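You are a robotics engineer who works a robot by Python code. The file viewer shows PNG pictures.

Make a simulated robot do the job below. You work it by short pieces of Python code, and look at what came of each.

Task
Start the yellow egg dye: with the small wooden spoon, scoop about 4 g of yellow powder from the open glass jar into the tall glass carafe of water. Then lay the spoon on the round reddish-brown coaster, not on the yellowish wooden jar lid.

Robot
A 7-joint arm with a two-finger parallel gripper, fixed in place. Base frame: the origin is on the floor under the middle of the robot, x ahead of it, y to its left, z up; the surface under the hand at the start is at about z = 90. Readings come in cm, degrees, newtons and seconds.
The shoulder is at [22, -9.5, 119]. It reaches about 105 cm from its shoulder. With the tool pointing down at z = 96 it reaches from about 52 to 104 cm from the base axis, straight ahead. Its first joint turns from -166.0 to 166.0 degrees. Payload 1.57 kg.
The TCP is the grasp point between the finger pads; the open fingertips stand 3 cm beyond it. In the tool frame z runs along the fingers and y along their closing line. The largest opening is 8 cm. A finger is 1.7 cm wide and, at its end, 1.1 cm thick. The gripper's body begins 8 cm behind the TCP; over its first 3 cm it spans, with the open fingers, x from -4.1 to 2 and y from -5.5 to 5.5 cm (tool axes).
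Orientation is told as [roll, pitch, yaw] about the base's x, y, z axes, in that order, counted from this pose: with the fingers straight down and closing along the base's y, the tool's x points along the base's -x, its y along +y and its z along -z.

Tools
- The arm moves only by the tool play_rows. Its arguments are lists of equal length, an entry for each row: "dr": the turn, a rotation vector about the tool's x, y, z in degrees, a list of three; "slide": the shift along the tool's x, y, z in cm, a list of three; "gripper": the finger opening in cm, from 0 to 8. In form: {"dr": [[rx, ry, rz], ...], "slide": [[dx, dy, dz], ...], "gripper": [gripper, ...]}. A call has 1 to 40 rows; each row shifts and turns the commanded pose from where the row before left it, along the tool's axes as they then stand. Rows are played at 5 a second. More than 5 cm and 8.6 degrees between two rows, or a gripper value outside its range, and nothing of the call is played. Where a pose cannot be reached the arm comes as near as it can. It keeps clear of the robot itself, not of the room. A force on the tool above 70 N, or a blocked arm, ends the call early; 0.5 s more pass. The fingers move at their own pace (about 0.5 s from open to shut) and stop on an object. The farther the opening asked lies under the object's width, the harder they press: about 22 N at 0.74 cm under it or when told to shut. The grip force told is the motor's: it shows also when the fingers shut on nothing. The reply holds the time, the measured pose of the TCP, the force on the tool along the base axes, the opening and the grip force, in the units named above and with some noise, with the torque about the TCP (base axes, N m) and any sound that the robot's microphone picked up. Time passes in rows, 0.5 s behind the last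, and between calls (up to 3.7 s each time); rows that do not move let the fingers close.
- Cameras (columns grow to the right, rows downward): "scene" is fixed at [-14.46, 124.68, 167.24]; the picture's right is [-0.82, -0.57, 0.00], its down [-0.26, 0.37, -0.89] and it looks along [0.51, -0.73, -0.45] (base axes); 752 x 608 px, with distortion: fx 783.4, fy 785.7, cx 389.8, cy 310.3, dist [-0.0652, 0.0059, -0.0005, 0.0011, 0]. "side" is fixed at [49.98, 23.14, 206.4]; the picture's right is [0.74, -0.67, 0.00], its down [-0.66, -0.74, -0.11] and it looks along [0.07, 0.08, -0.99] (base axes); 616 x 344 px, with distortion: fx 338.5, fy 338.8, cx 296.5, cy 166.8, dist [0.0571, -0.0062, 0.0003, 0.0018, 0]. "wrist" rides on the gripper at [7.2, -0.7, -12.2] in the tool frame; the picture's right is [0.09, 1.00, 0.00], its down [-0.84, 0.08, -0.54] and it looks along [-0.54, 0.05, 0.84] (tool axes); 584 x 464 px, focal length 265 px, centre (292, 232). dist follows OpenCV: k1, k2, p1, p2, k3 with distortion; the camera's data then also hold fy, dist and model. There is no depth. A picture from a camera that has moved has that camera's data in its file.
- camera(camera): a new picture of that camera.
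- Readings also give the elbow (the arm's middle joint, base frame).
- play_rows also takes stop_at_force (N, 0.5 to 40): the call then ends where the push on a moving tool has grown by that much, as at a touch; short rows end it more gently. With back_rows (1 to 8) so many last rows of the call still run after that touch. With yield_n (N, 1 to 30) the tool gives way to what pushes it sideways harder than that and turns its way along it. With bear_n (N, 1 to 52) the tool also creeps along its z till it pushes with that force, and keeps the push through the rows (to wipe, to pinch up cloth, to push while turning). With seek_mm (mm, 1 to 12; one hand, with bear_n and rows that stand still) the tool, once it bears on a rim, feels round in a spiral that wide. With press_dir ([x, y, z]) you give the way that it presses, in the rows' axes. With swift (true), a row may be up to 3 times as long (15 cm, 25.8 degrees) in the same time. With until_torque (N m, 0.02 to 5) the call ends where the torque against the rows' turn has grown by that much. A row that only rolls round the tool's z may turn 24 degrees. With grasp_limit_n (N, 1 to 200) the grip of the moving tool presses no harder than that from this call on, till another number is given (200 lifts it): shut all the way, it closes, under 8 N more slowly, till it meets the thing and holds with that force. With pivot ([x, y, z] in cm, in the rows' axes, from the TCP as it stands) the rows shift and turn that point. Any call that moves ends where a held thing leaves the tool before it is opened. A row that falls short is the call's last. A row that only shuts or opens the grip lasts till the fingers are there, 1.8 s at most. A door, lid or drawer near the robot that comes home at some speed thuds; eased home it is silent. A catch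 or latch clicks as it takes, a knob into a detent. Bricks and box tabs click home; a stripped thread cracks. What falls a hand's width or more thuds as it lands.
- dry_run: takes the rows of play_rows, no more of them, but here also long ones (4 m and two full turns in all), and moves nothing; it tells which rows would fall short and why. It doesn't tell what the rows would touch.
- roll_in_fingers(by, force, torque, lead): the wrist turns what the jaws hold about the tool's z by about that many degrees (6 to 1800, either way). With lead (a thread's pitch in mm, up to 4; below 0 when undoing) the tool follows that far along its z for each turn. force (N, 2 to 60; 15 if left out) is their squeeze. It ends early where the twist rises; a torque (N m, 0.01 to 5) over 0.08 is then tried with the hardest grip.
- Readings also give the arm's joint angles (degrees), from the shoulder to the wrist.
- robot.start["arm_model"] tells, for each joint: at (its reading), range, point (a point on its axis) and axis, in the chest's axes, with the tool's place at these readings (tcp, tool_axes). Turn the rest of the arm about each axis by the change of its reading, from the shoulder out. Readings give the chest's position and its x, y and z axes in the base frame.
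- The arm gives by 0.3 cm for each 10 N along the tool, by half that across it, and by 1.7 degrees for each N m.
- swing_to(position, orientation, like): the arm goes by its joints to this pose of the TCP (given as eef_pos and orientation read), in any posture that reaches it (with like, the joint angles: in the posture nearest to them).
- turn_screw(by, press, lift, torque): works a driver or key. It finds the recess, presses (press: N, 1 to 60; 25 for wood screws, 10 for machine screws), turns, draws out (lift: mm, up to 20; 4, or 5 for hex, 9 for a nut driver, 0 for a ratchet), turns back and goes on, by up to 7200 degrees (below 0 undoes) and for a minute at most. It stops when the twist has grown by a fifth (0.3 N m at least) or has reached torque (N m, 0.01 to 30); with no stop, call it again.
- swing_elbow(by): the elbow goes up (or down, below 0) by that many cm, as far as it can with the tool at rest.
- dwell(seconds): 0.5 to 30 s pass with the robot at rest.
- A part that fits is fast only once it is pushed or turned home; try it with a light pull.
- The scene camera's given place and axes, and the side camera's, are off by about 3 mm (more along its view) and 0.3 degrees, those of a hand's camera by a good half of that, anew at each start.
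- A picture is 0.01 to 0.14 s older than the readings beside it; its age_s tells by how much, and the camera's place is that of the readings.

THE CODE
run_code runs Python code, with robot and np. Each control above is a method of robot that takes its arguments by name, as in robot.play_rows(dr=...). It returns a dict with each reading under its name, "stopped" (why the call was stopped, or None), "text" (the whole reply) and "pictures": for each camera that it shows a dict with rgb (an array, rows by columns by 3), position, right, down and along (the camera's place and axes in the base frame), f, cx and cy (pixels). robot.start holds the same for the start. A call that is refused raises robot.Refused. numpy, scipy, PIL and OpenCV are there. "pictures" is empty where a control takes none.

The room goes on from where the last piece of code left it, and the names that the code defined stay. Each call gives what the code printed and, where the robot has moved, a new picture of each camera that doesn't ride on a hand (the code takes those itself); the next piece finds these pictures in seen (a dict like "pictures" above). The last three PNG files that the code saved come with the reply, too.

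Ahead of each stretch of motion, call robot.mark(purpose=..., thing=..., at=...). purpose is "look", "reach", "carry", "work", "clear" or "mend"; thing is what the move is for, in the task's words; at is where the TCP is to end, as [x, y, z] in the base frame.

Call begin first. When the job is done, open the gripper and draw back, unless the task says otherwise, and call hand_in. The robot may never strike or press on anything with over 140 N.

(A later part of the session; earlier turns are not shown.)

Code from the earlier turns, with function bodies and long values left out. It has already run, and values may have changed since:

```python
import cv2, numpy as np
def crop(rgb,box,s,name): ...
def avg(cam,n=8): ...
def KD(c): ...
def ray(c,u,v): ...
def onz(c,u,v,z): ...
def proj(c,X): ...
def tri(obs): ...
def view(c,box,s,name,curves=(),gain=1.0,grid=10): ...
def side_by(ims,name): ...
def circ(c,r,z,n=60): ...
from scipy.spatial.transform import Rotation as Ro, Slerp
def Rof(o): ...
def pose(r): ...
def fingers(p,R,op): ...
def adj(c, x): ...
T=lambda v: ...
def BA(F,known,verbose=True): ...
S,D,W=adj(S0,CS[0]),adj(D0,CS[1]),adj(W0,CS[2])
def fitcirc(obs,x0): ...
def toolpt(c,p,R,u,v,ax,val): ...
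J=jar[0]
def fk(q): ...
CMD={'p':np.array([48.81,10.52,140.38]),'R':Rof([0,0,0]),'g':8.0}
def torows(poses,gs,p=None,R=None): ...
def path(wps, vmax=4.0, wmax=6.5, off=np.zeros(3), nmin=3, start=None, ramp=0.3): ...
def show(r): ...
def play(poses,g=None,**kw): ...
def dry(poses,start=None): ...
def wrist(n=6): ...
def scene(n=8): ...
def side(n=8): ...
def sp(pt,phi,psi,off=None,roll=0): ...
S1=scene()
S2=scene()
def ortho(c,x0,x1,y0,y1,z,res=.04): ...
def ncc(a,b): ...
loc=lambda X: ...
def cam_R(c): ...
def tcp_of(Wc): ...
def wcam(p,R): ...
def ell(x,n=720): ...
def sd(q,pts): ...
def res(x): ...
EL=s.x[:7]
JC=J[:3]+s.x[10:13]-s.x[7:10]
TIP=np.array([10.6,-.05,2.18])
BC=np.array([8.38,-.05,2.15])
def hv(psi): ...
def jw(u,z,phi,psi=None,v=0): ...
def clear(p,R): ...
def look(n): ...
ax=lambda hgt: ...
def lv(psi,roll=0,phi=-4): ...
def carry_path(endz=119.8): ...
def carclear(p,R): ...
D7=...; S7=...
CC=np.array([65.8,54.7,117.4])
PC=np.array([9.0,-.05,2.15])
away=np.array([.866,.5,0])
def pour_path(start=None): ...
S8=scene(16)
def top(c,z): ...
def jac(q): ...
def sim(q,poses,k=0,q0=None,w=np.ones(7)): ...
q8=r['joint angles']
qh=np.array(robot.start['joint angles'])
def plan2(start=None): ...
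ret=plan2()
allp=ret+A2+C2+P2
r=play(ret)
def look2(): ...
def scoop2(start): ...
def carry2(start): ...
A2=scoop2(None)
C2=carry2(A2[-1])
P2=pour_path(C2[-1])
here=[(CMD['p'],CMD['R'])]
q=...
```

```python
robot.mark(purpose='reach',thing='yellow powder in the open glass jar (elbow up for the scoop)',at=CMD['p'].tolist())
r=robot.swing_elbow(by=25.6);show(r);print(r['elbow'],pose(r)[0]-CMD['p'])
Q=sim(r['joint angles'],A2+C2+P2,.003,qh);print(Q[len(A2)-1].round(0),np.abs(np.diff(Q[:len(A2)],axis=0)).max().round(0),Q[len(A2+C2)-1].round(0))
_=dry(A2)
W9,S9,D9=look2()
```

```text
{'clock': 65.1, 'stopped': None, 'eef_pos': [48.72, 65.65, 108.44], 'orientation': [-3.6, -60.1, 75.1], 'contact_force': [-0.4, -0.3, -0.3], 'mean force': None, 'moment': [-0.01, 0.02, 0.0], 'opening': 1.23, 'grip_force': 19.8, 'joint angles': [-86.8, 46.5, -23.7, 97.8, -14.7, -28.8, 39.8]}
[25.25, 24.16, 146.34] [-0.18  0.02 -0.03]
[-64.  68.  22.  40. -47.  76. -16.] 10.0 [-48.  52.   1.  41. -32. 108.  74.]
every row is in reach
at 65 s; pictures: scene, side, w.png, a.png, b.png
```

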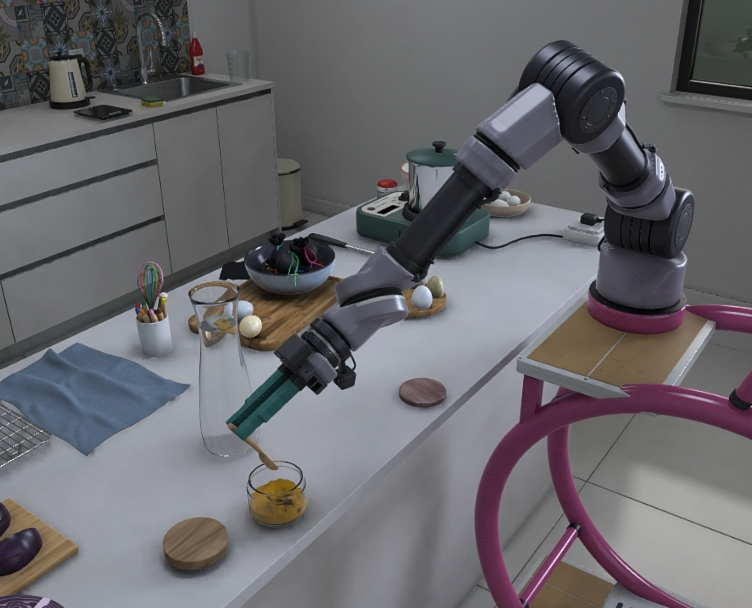

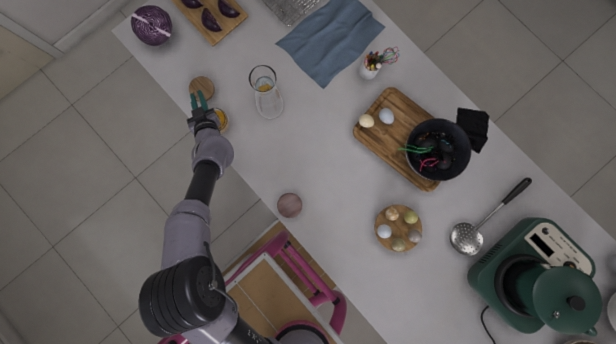

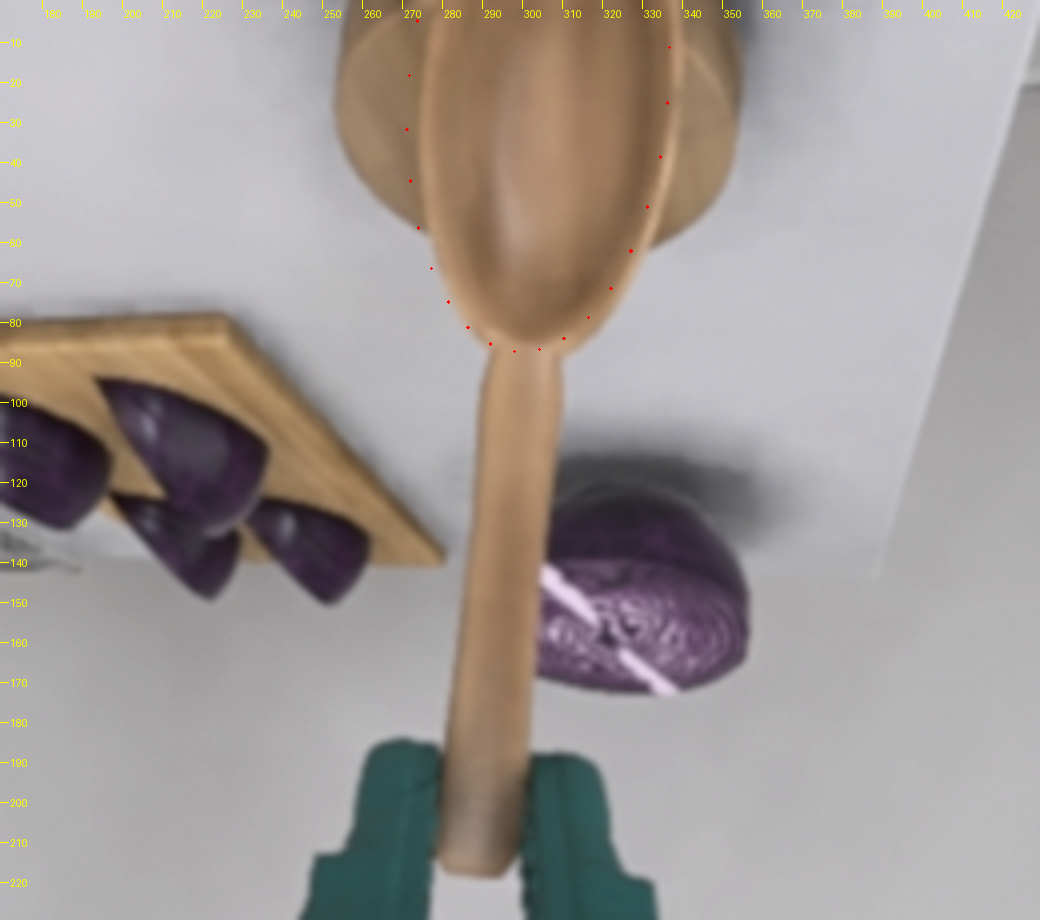

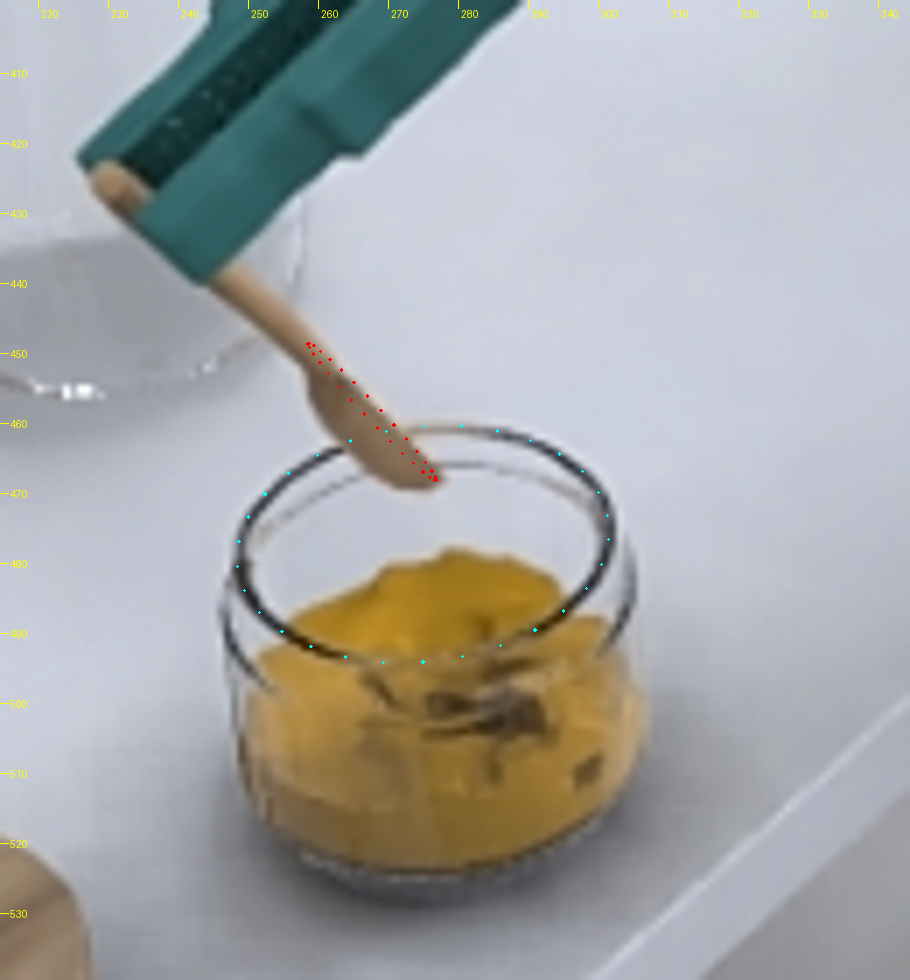

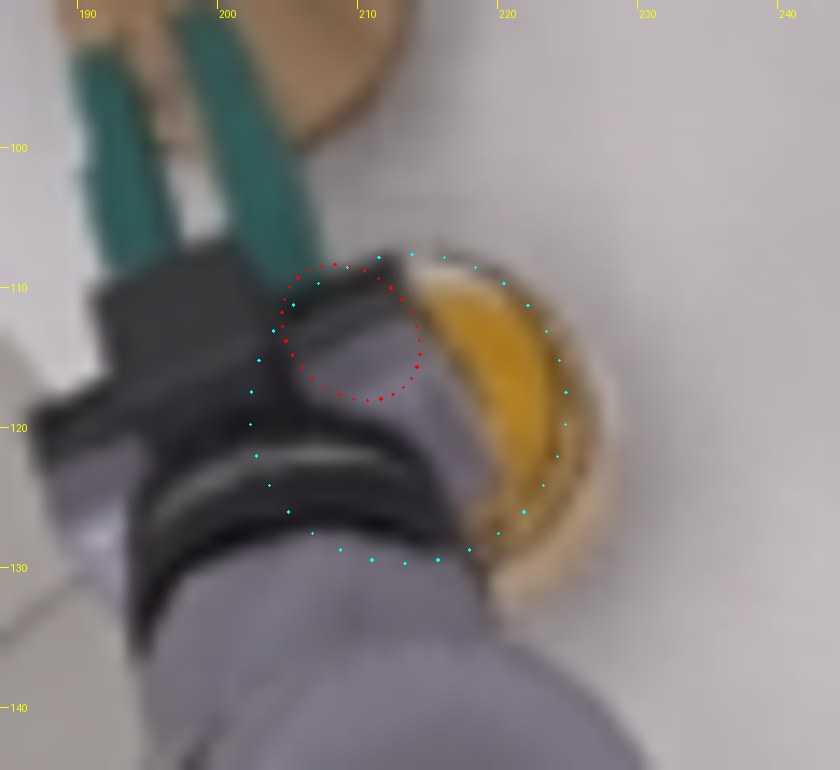

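```python
A2=path([jw(-.6,94.2,68),jw(-.4,92,68),jw(1.2,91.5,56),jw(2.6,91.55,47.3),jw(3.05,92.2,41),jw(3.1,93.5,33),jw(3.05,95.2,21.5),jw(3.0,97.2,12.5),jw(3.0,98.8,10)],vmax=.55,wmax=3.2,off=TIP,ramp=.12)
print(len(A2),np.min([clear(*q) for q in A2],0))
robot.mark(purpose='work',thing='scoop yellow powder from the open glass jar',at=A2[-1][0].tolist())
r=play(A2)
W10,S10,D10=look2()
```

```text
37 [ 0.45  0.34 91.45]
{'clock': 73.0, 'stopped': None, 'eef_pos': [49.8, 69.35, 102.71], 'orientation': [-3.6, -10.2, 75.0], 'contact_force': [0.0, -0.1, 0.0], 'mean force': None, 'moment': [0.01, 0.02, 0.0], 'opening': 1.23, 'grip_force': 20.4, 'joint angles': [-64.0, 67.8, 22.7, 41.1, -47.9, 75.5, -14.8]}
err [-0.09  0.01 -0.07] [ 0.19 -0.05 -0.  ]
at 73 s; pictures: scene, side, w.png, a.png, b.png
```

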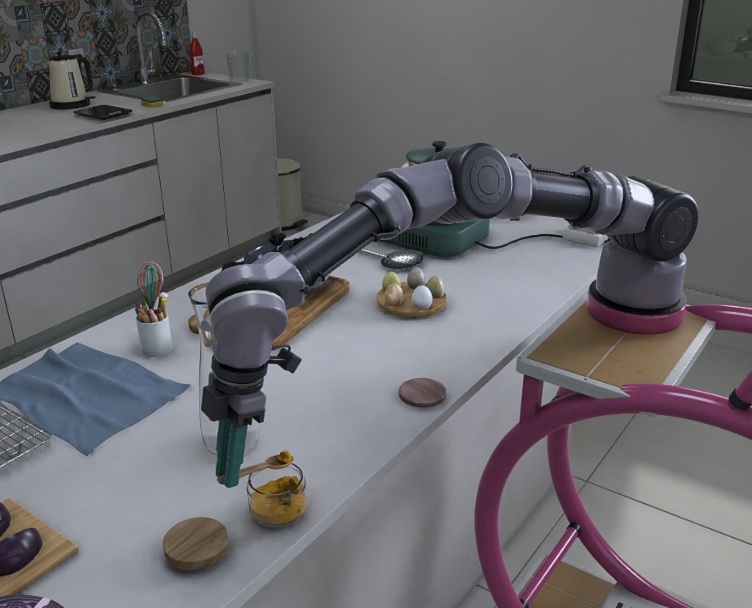

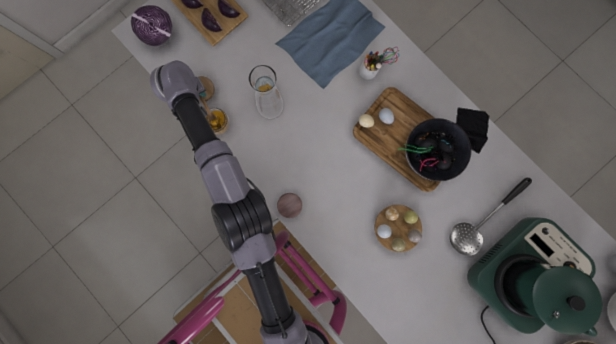

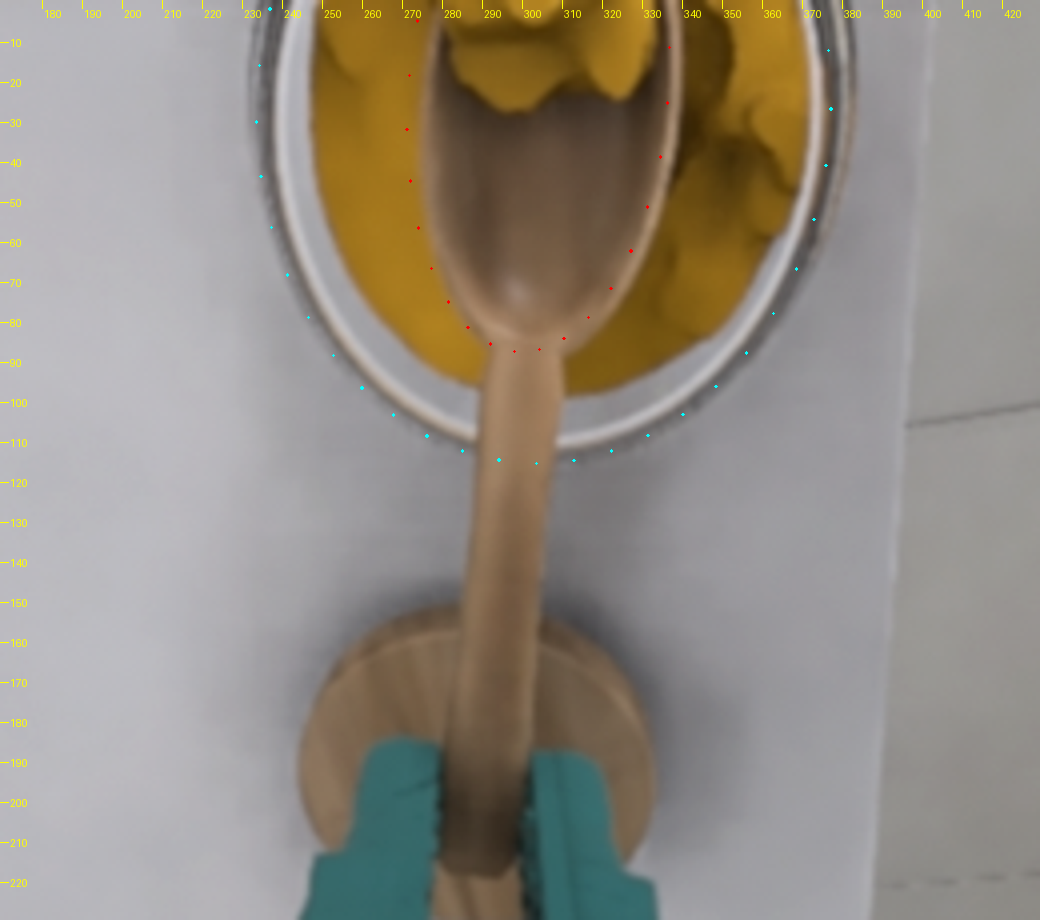

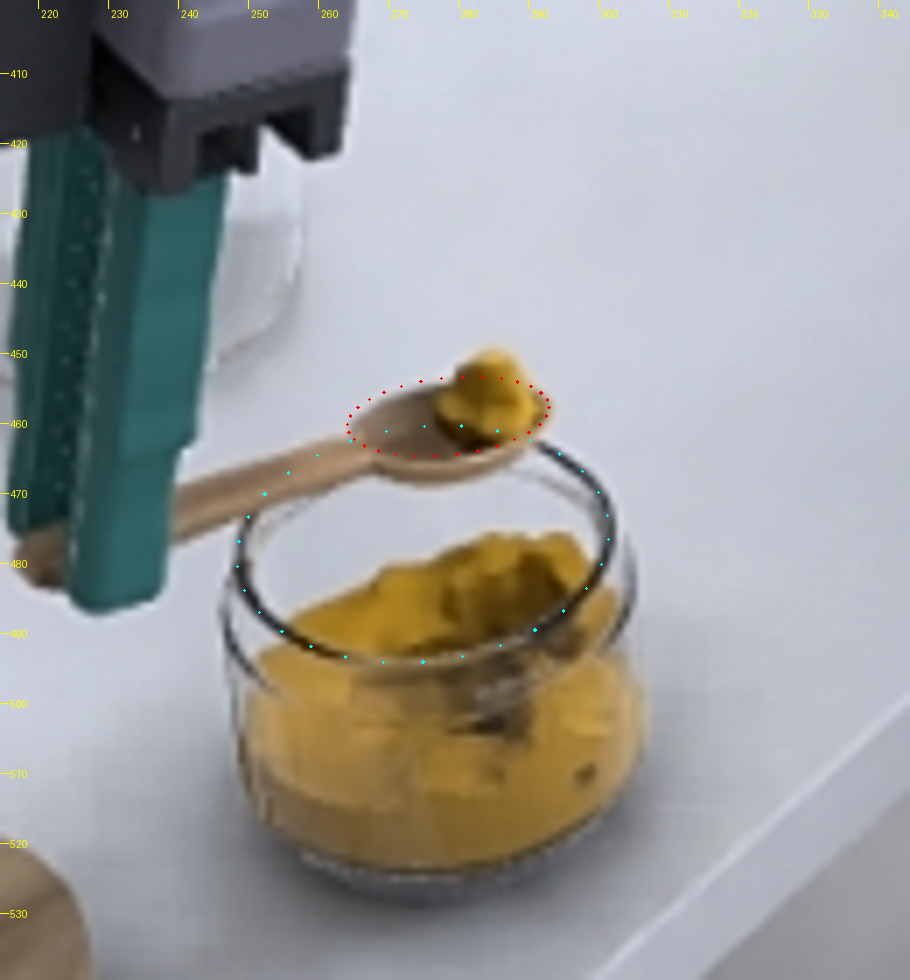

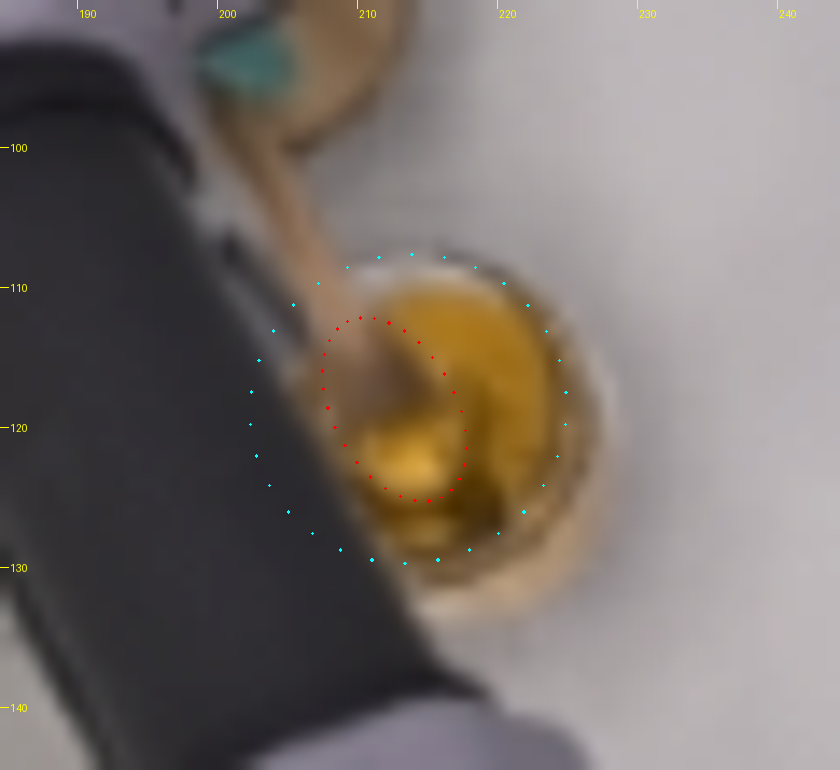

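```python
S10=scene(16);P10,R10=CMD['p'].copy(),CMD['R'].copy()
C2=carry2(None);d=dry(C2);print(len(C2),np.min([carclear(*q) for q in C2],0),np.min([clear(*q) for q in C2],0))
if 'every row is in reach' in d['text']:
    robot.mark(purpose='carry',thing='spoonful of yellow powder to the tall glass carafe',at=C2[-1][0].tolist())
    r=play(C2)
    W11=wrist();S11=scene(16);D11=side(16);P11,R11=CMD['p'].copy(),CMD['R'].copy()
    view(W11,(170,0,430,230),4,'w.png',gain=1.2)
    side_by([view(S7,(197,260,229,292),16,'a.png',gain=1.3),view(S11,(197,260,229,292),16,'a.png',gain=1.3),view(S10,(262,442,296,474),16,'a.png',gain=1.3)],'a.png')
    side_by([view(D7,(246,62,280,94),20,'b.png',gain=1.4),view(D11,(246,62,280,94),20,'b.png',gain=1.4)],'b.png')
```

```text
every row is in reach
38 [1.4 2.8] [ 2.07  2.84 98.25]
{'clock': 80.8, 'stopped': None, 'eef_pos': [70.16, 47.35, 121.41], 'orientation': [-3.4, 2.8, -59.8], 'contact_force': [0.1, -0.1, -0.3], 'mean force': None, 'moment': [-0.01, 0.01, 0.03], 'opening': 1.23, 'grip_force': 19.5, 'joint angles': [-47.9, 51.5, 2.1, 42.9, -31.6, 106.4, 75.0]}
err [-0.04 -0.1  -0.09] [-0.07 -0.27  0.19]
at 81 s; pictures: scene, side, w.png, a.png, b.png
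```

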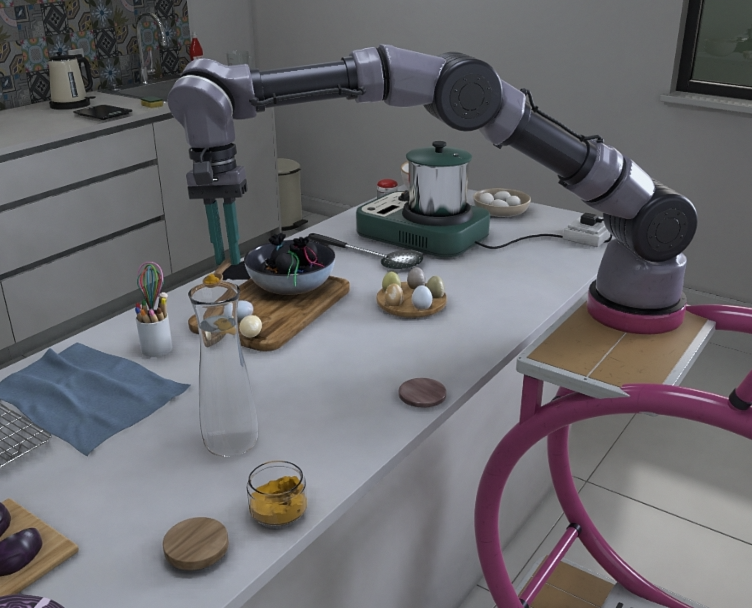

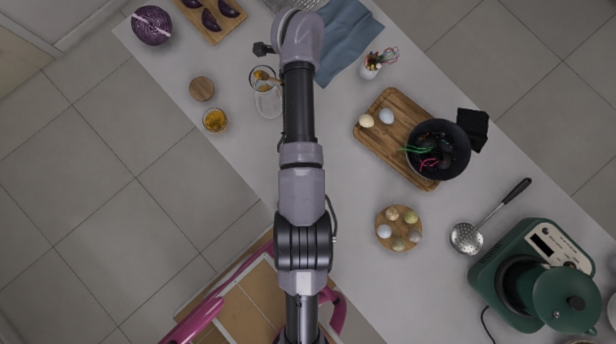

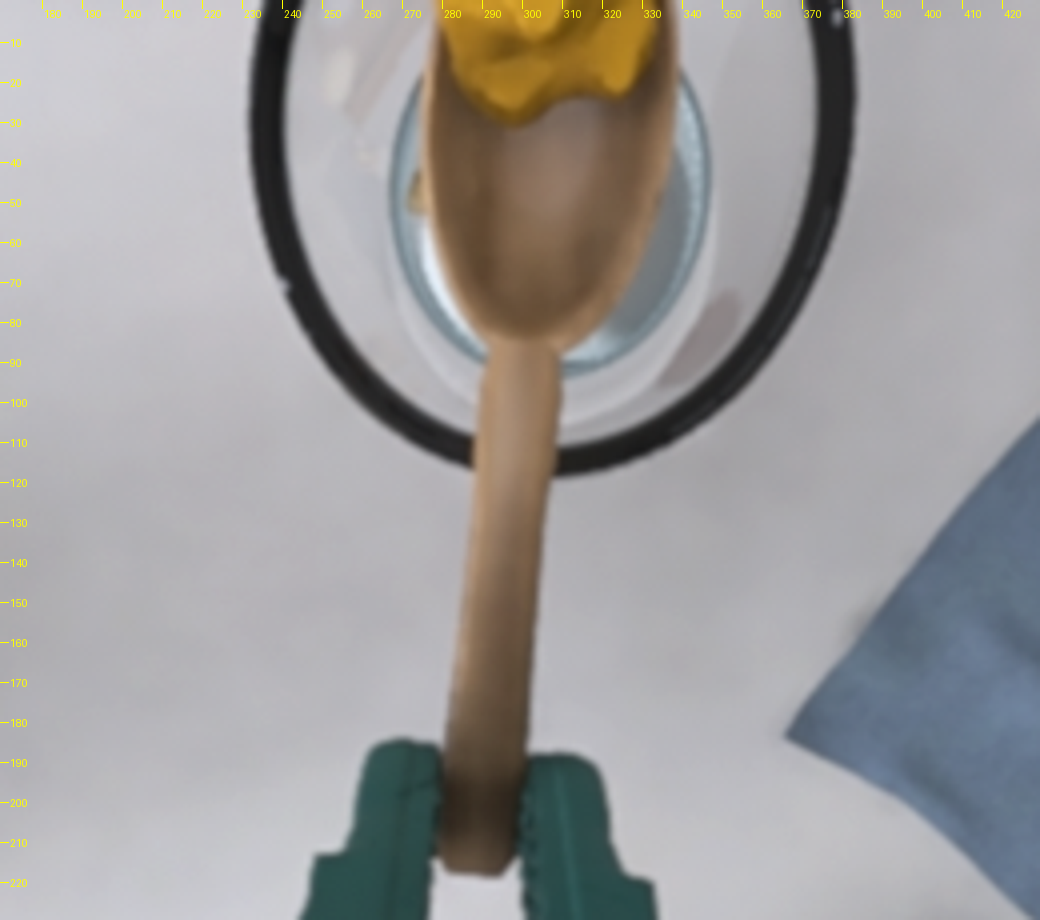

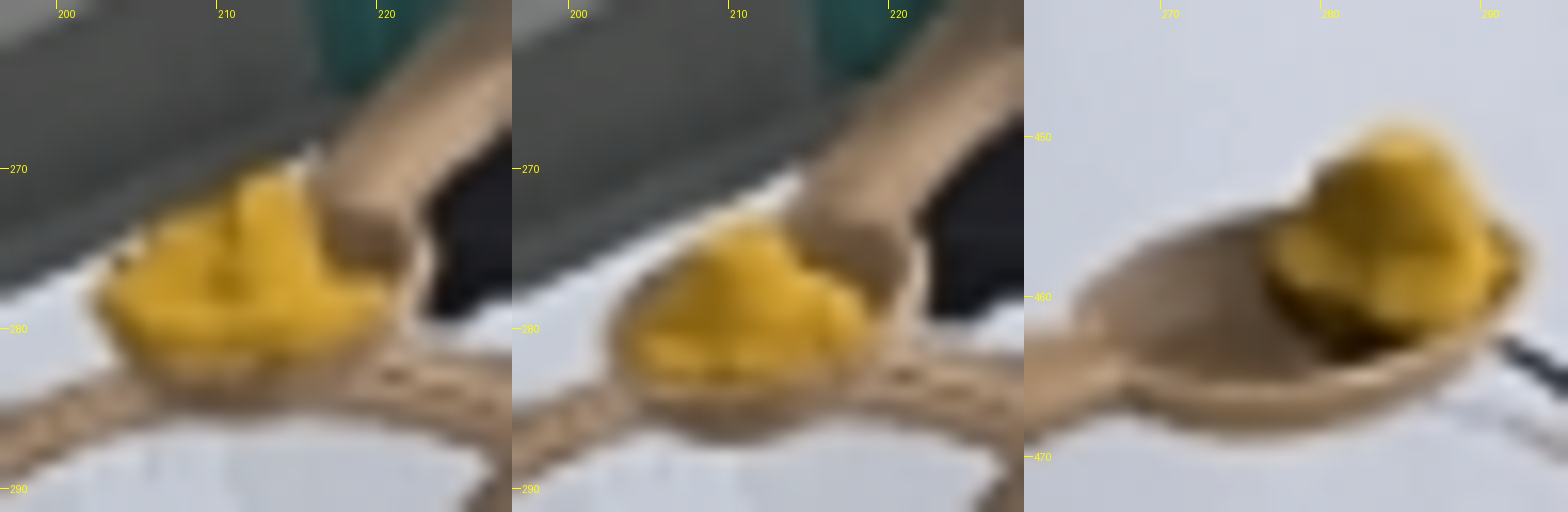

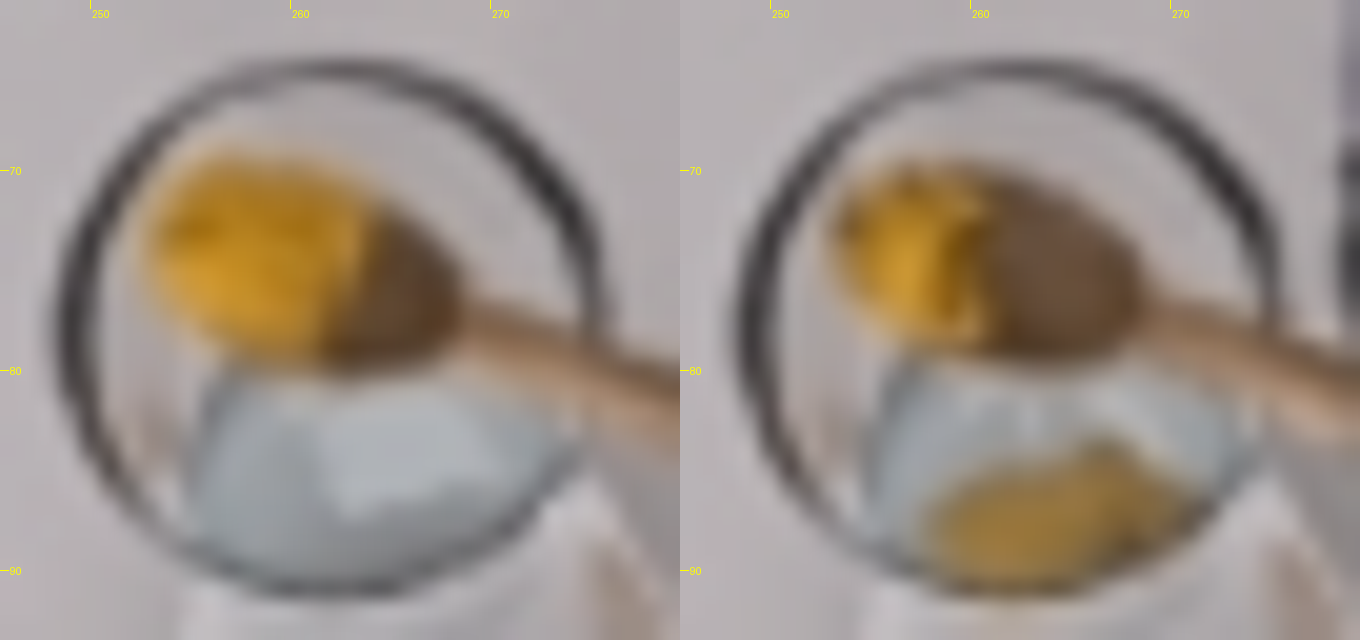

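```python
def pour_path(start=None,top=105):
    return path([(np.r_[CC[:2],118.7]+.7*away,lv(-60,40,4)),(np.r_[CC[:2],118.3]+.7*away,lv(-60,75,8)),(np.r_[CC[:2],118.3]+.5*away,lv(-60,top,8))],vmax=3,wmax=6,off=PC,ramp=.2,start=start)
P2=pour_path();d=dry(P2)
if 'every row is in reach' in d['text']:
    robot.mark(purpose='work',thing='tip the yellow powder into the tall glass carafe',at=P2[-1][0].tolist())
    r=play(P2);print(r['elbow'])
    W12=wrist();S12=scene(16);D12=side(16)
    view(W12,(100,0,440,200),3,'w.png',gain=1.2)
    side_by([view(S12,(180,260,250,350),8,'a.png',gain=1.3),view(S12,(240,455,315,535),9,'a.png',gain=1.4)],'a.png')
    side_by([view(D12,(190,60,290,140),7,'b.png',gain=1.3),top(D12,92.9)],'b.png')
```

```text
every row is in reach
{'clock': 85.9, 'stopped': None, 'eef_pos': [68.86, 46.03, 119.05], 'orientation': [101.6, -8.0, -60.2], 'contact_force': [0.1, -0.4, 0.7], 'mean force': None, 'moment': [-0.02, 0.01, -0.01], 'opening': 1.23, 'grip_force': 20.0, 'joint angles': [-108.3, 83.1, -78.5, 112.8, 44.7, -49.7, 150.6]}
err [-0.02 -0.1  -0.13] [ 0.1  -0.17 -0.17]
[12.55, 32.91, 123.13]
at 86 s; pictures: scene, side, w.png, a.png, b.png
```

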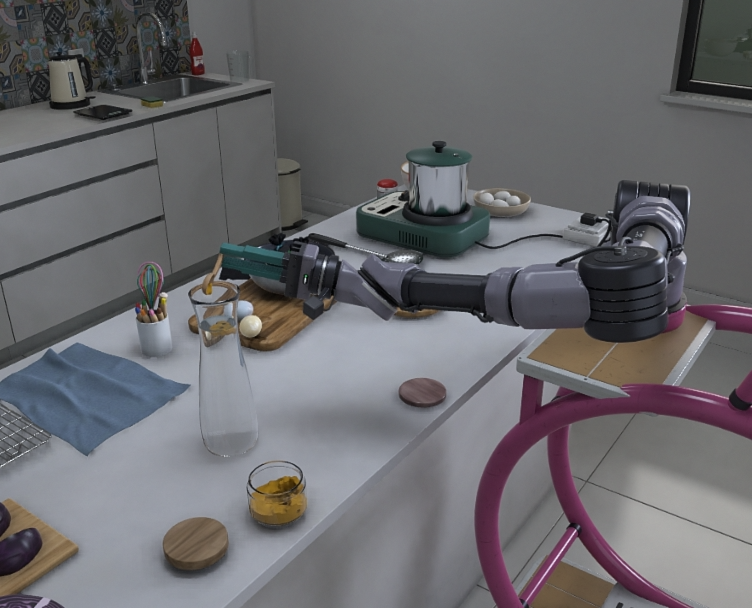

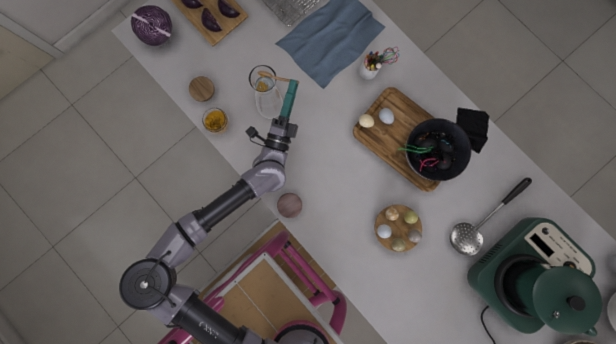

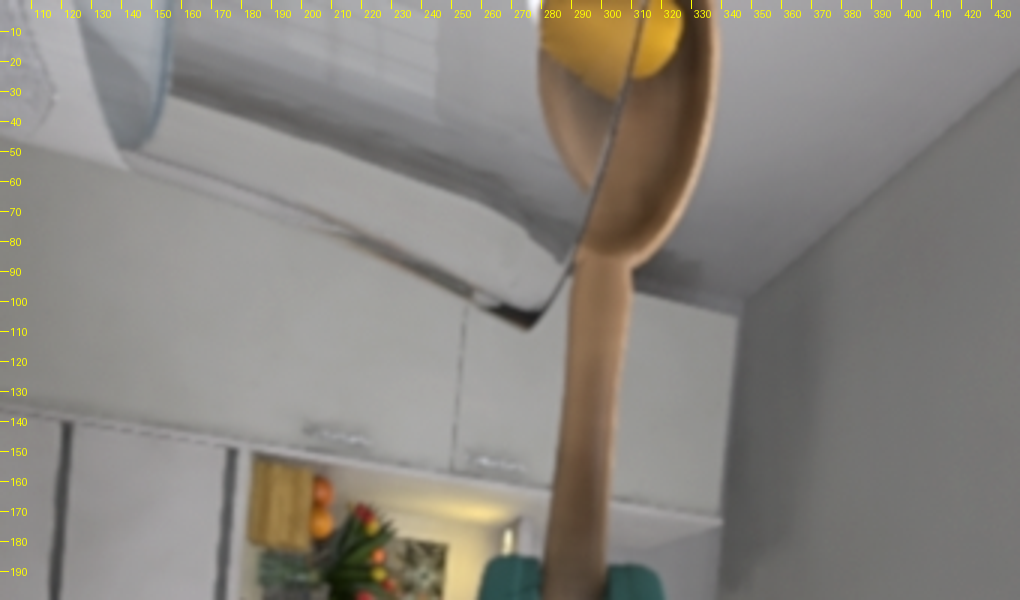

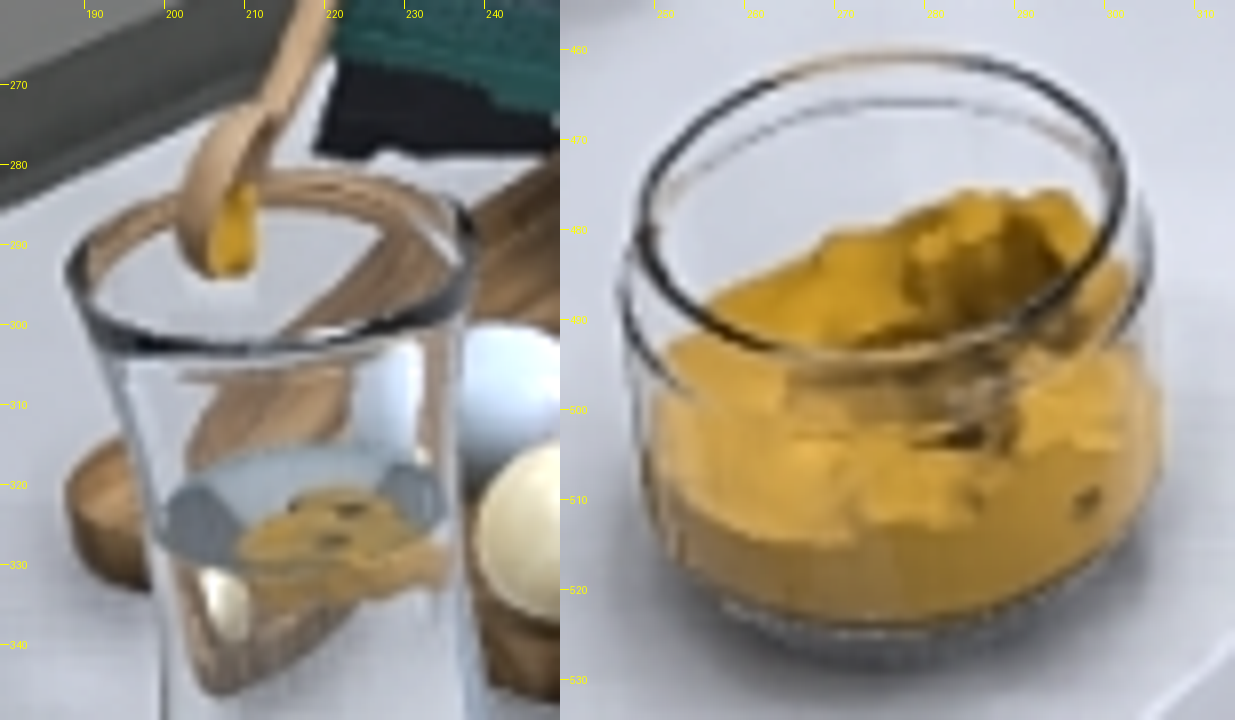

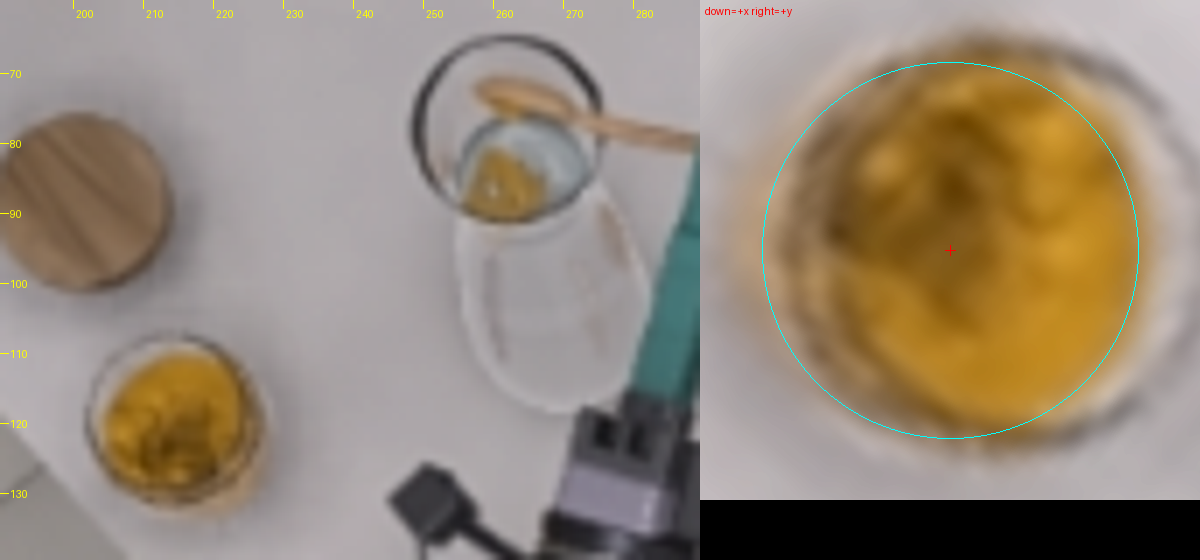

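```python
print('hoop',tri([(S,640,398),(D,215,305)]),tri([(S,532,378),(D,282,240)]))
q12=r['joint angles']
for roll,phi,psi_ in[(120,8,-60),(130,8,-60),(130,20,-60),(130,20,-45),(130,20,-75),(135,30,-60)]:
    ps=path([(np.r_[CC[:2],118.1]+.2*away,lv(psi_,roll,phi))],vmax=3,wmax=6,off=PC);Q=sim(q12,ps,.003,qh)
    print(roll,phi,psi_,Q[-1].round(0),fk(Q[-1])[2][3].round(0),fk(Q[-1])[2][5].round(0),robot.dry_run(**torows(ps,[0]*len(ps)))['text'])
side_by([view(c,(194,308,240,340),10,'a.png',gain=1.3) for c in(S,S8,S12)],'a.png')
for name,c in[('S0',S),('S1',S1),('S2',S2),('S7',S7),('S8',S8),('S9',S9),('S11',S11),('S12',S12)]:
    g=c['rgb'].astype(float);print(name,(g[310:322,208:216,0]-g[310:322,208:216,2]).mean(1).round(0),g[326:338,206:210].mean((1,2)).round(0))
```

```text
hoop (array([11.49, 17.43, 99.45]), [array([ 1.4, -0.3]), array([ 0.3, -0.8])]) (array([34.9 , 16.  , 93.93]), [array([-22. ,   0.4]), array([-4.4, 11.4])])
120 8 -60 [-106.   96.  -81.  109.   68.  -57.  150.] [ 14.  33. 113.] [ 52.  35. 109.] every row is in reach
130 8 -60 [-104.  104.  -83.  104.   83.  -61.  146.] [ 16.  32. 108.] [ 54.  35. 105.] every row is in reach
130 20 -60 [-102.  103.  -85.  107.   74.  -67.  148.] [ 17.  33. 109.] [ 55.  33. 107.] every row is in reach
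130 20 -45 [-94. 101. -84. 102.  74. -88. 166.] [ 23.  33. 111.] [ 61.  31. 107.] every row is in reach
130 20 -75 [-109.  108.  -89.  107.   82.  -45.  123.] [ 12.  31. 106.] [ 50.  37. 107.] every row is in reach
135 30 -60 [-99. 105. -89. 107.  74. -76. 149.] [ 19.  33. 108.] [ 58.  32. 109.] every row is in reach
S0 [ 34.  36.  38.  39.  40.  41.  38.  26.   7.  -9. -17. -18.] [ 85.  84.  86.  88.  88.  86.  90. 139. 171. 160. 145. 124.]
S1 [ 30.  32.  34.  35.  36.  38.  34.  24.   6. -10. -17. -18.] [ 85.  85.  86.  88.  88.  86.  90. 138. 170. 159. 146. 123.]
S2 [ 30.  32.  34.  35.  37.  38.  36.  25.   7.  -9. -17. -18.] [ 84.  84.  86.  88.  88.  86.  90. 138. 171. 160. 145. 123.]
S7 [ 34.  36.  37.  39.  40.  40.  37.  26.   9.  -8. -16. -17.] [ 84.  85.  86.  88.  88.  86.  90. 138. 169. 158. 144. 122.]
S8 [ 34.  36.  38.  38.  36.  26.   8.  -8. -16. -17. -14.  -8.] [ 84.  86.  87.  86.  85. 124. 177. 170. 163. 157. 143. 125.]
S9 [ 34.  35.  37.  38.  35.  25.   7.  -9. -17. -17. -13.  -8.] [ 84.  86.  87.  86.  85. 123. 175. 170. 164. 158. 145. 126.]
S11 [ 34.  36.  38.  38.  36.  25.   9.  -7. -15. -16. -13.  -8.] [ 84.  86.  87.  86.  85. 124. 176. 171. 165. 159. 145. 125.]
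S12 [ 33.  35.  37.  38.  35.  24.   6.  -9. -16. -18. -17. -16.] [ 84.  86.  87.  85.  85. 129. 171. 171. 165. 159. 145. 125.]
at 86 s; pictures: scene, side, a.png
```

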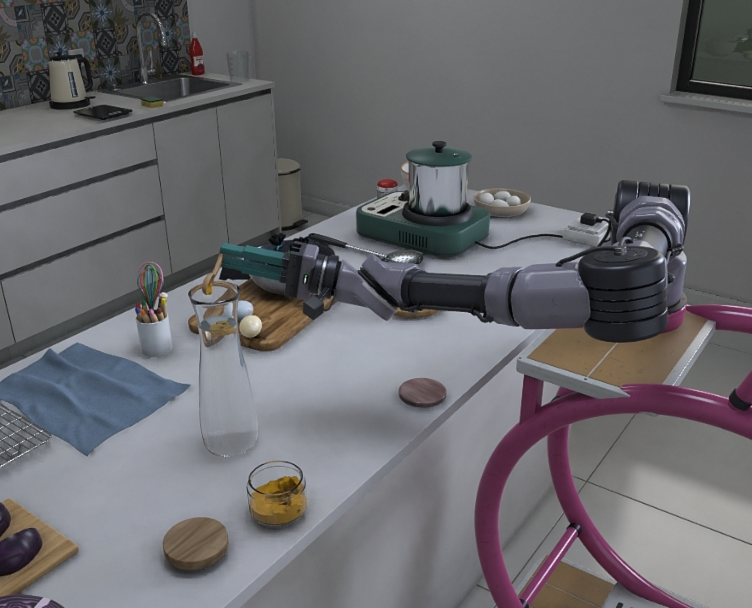

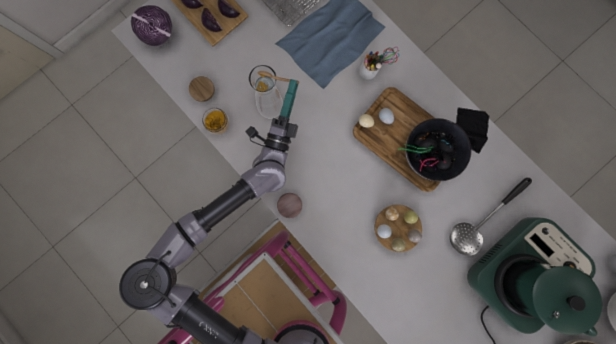

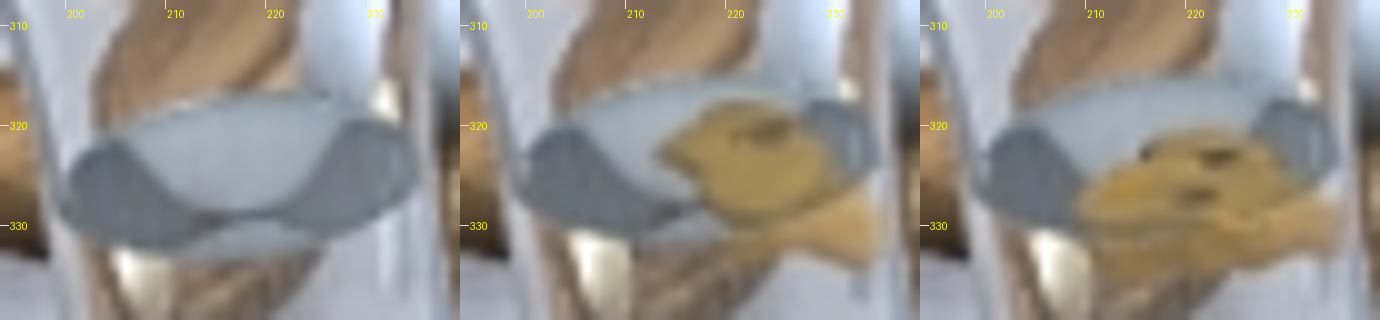

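```python
ps=path([(np.r_[CC[:2],118.1]+.2*away,lv(-60,128,14))],vmax=3,wmax=7,off=PC,ramp=.2);print(len(ps))
robot.mark(purpose='work',thing='tip the yellow powder into the tall glass carafe',at=ps[-1][0].tolist())
r=play(ps);print(r['elbow'])
W13=wrist();S13=scene(16);D13=side(16)
view(W13,(100,0,440,200),3,'w.png',gain=1.2)
side_by([view(S13,(180,260,250,350),8,'a.png',gain=1.3),view(D13,(240,55,290,115),12,'a.png',gain=1.3)],'a.png')
for name,c in[('S11',S11),('S12',S12),('S13',S13)]:
    g=c['rgb'].astype(float);print(name,(g[310:322,208:216,0]-g[310:322,208:216,2]).mean(1).round(1),g[326:338,203:207].mean((1,2)).round(0))
```

```text
5
{'clock': 87.6, 'stopped': None, 'eef_pos': [68.92, 45.97, 119.09], 'orientation': [124.3, -14.0, -59.9], 'contact_force': [-0.6, 0.7, 0.2], 'mean force': None, 'moment': [-0.03, -0.01, -0.02], 'opening': 1.23, 'grip_force': 20.1, 'joint angles': [-103.9, 101.4, -83.0, 106.9, 75.5, -64.2, 147.8]}
err [-0.   -0.12 -0.05] [-0.05  0.08  0.08]
[15.75, 32.56, 109.47]
S11 [ 33.9  35.9  37.8  38.4  35.8  25.4   8.6  -7.1 -15.4 -16.2 -13.4  -8. ] [ 85.  85.  86.  85.  91. 124. 139. 128. 120. 115. 105. 102.]
S12 [ 33.2  35.2  37.2  37.9  34.8  23.9   6.4  -9.1 -16.4 -17.9 -17.  -15.9] [ 85.  85.  86.  84.  93. 126. 138. 129. 120. 115. 105. 102.]
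S13 [ 33.6  35.8  37.5  37.5  32.2  18.9   1.  -12.4 -16.8 -16.8 -15.  -13.2] [ 84.  85.  85.  85.  98. 130. 135. 125. 118. 114. 104. 101.]
at 88 s; pictures: scene, side, w.png, a.png
```

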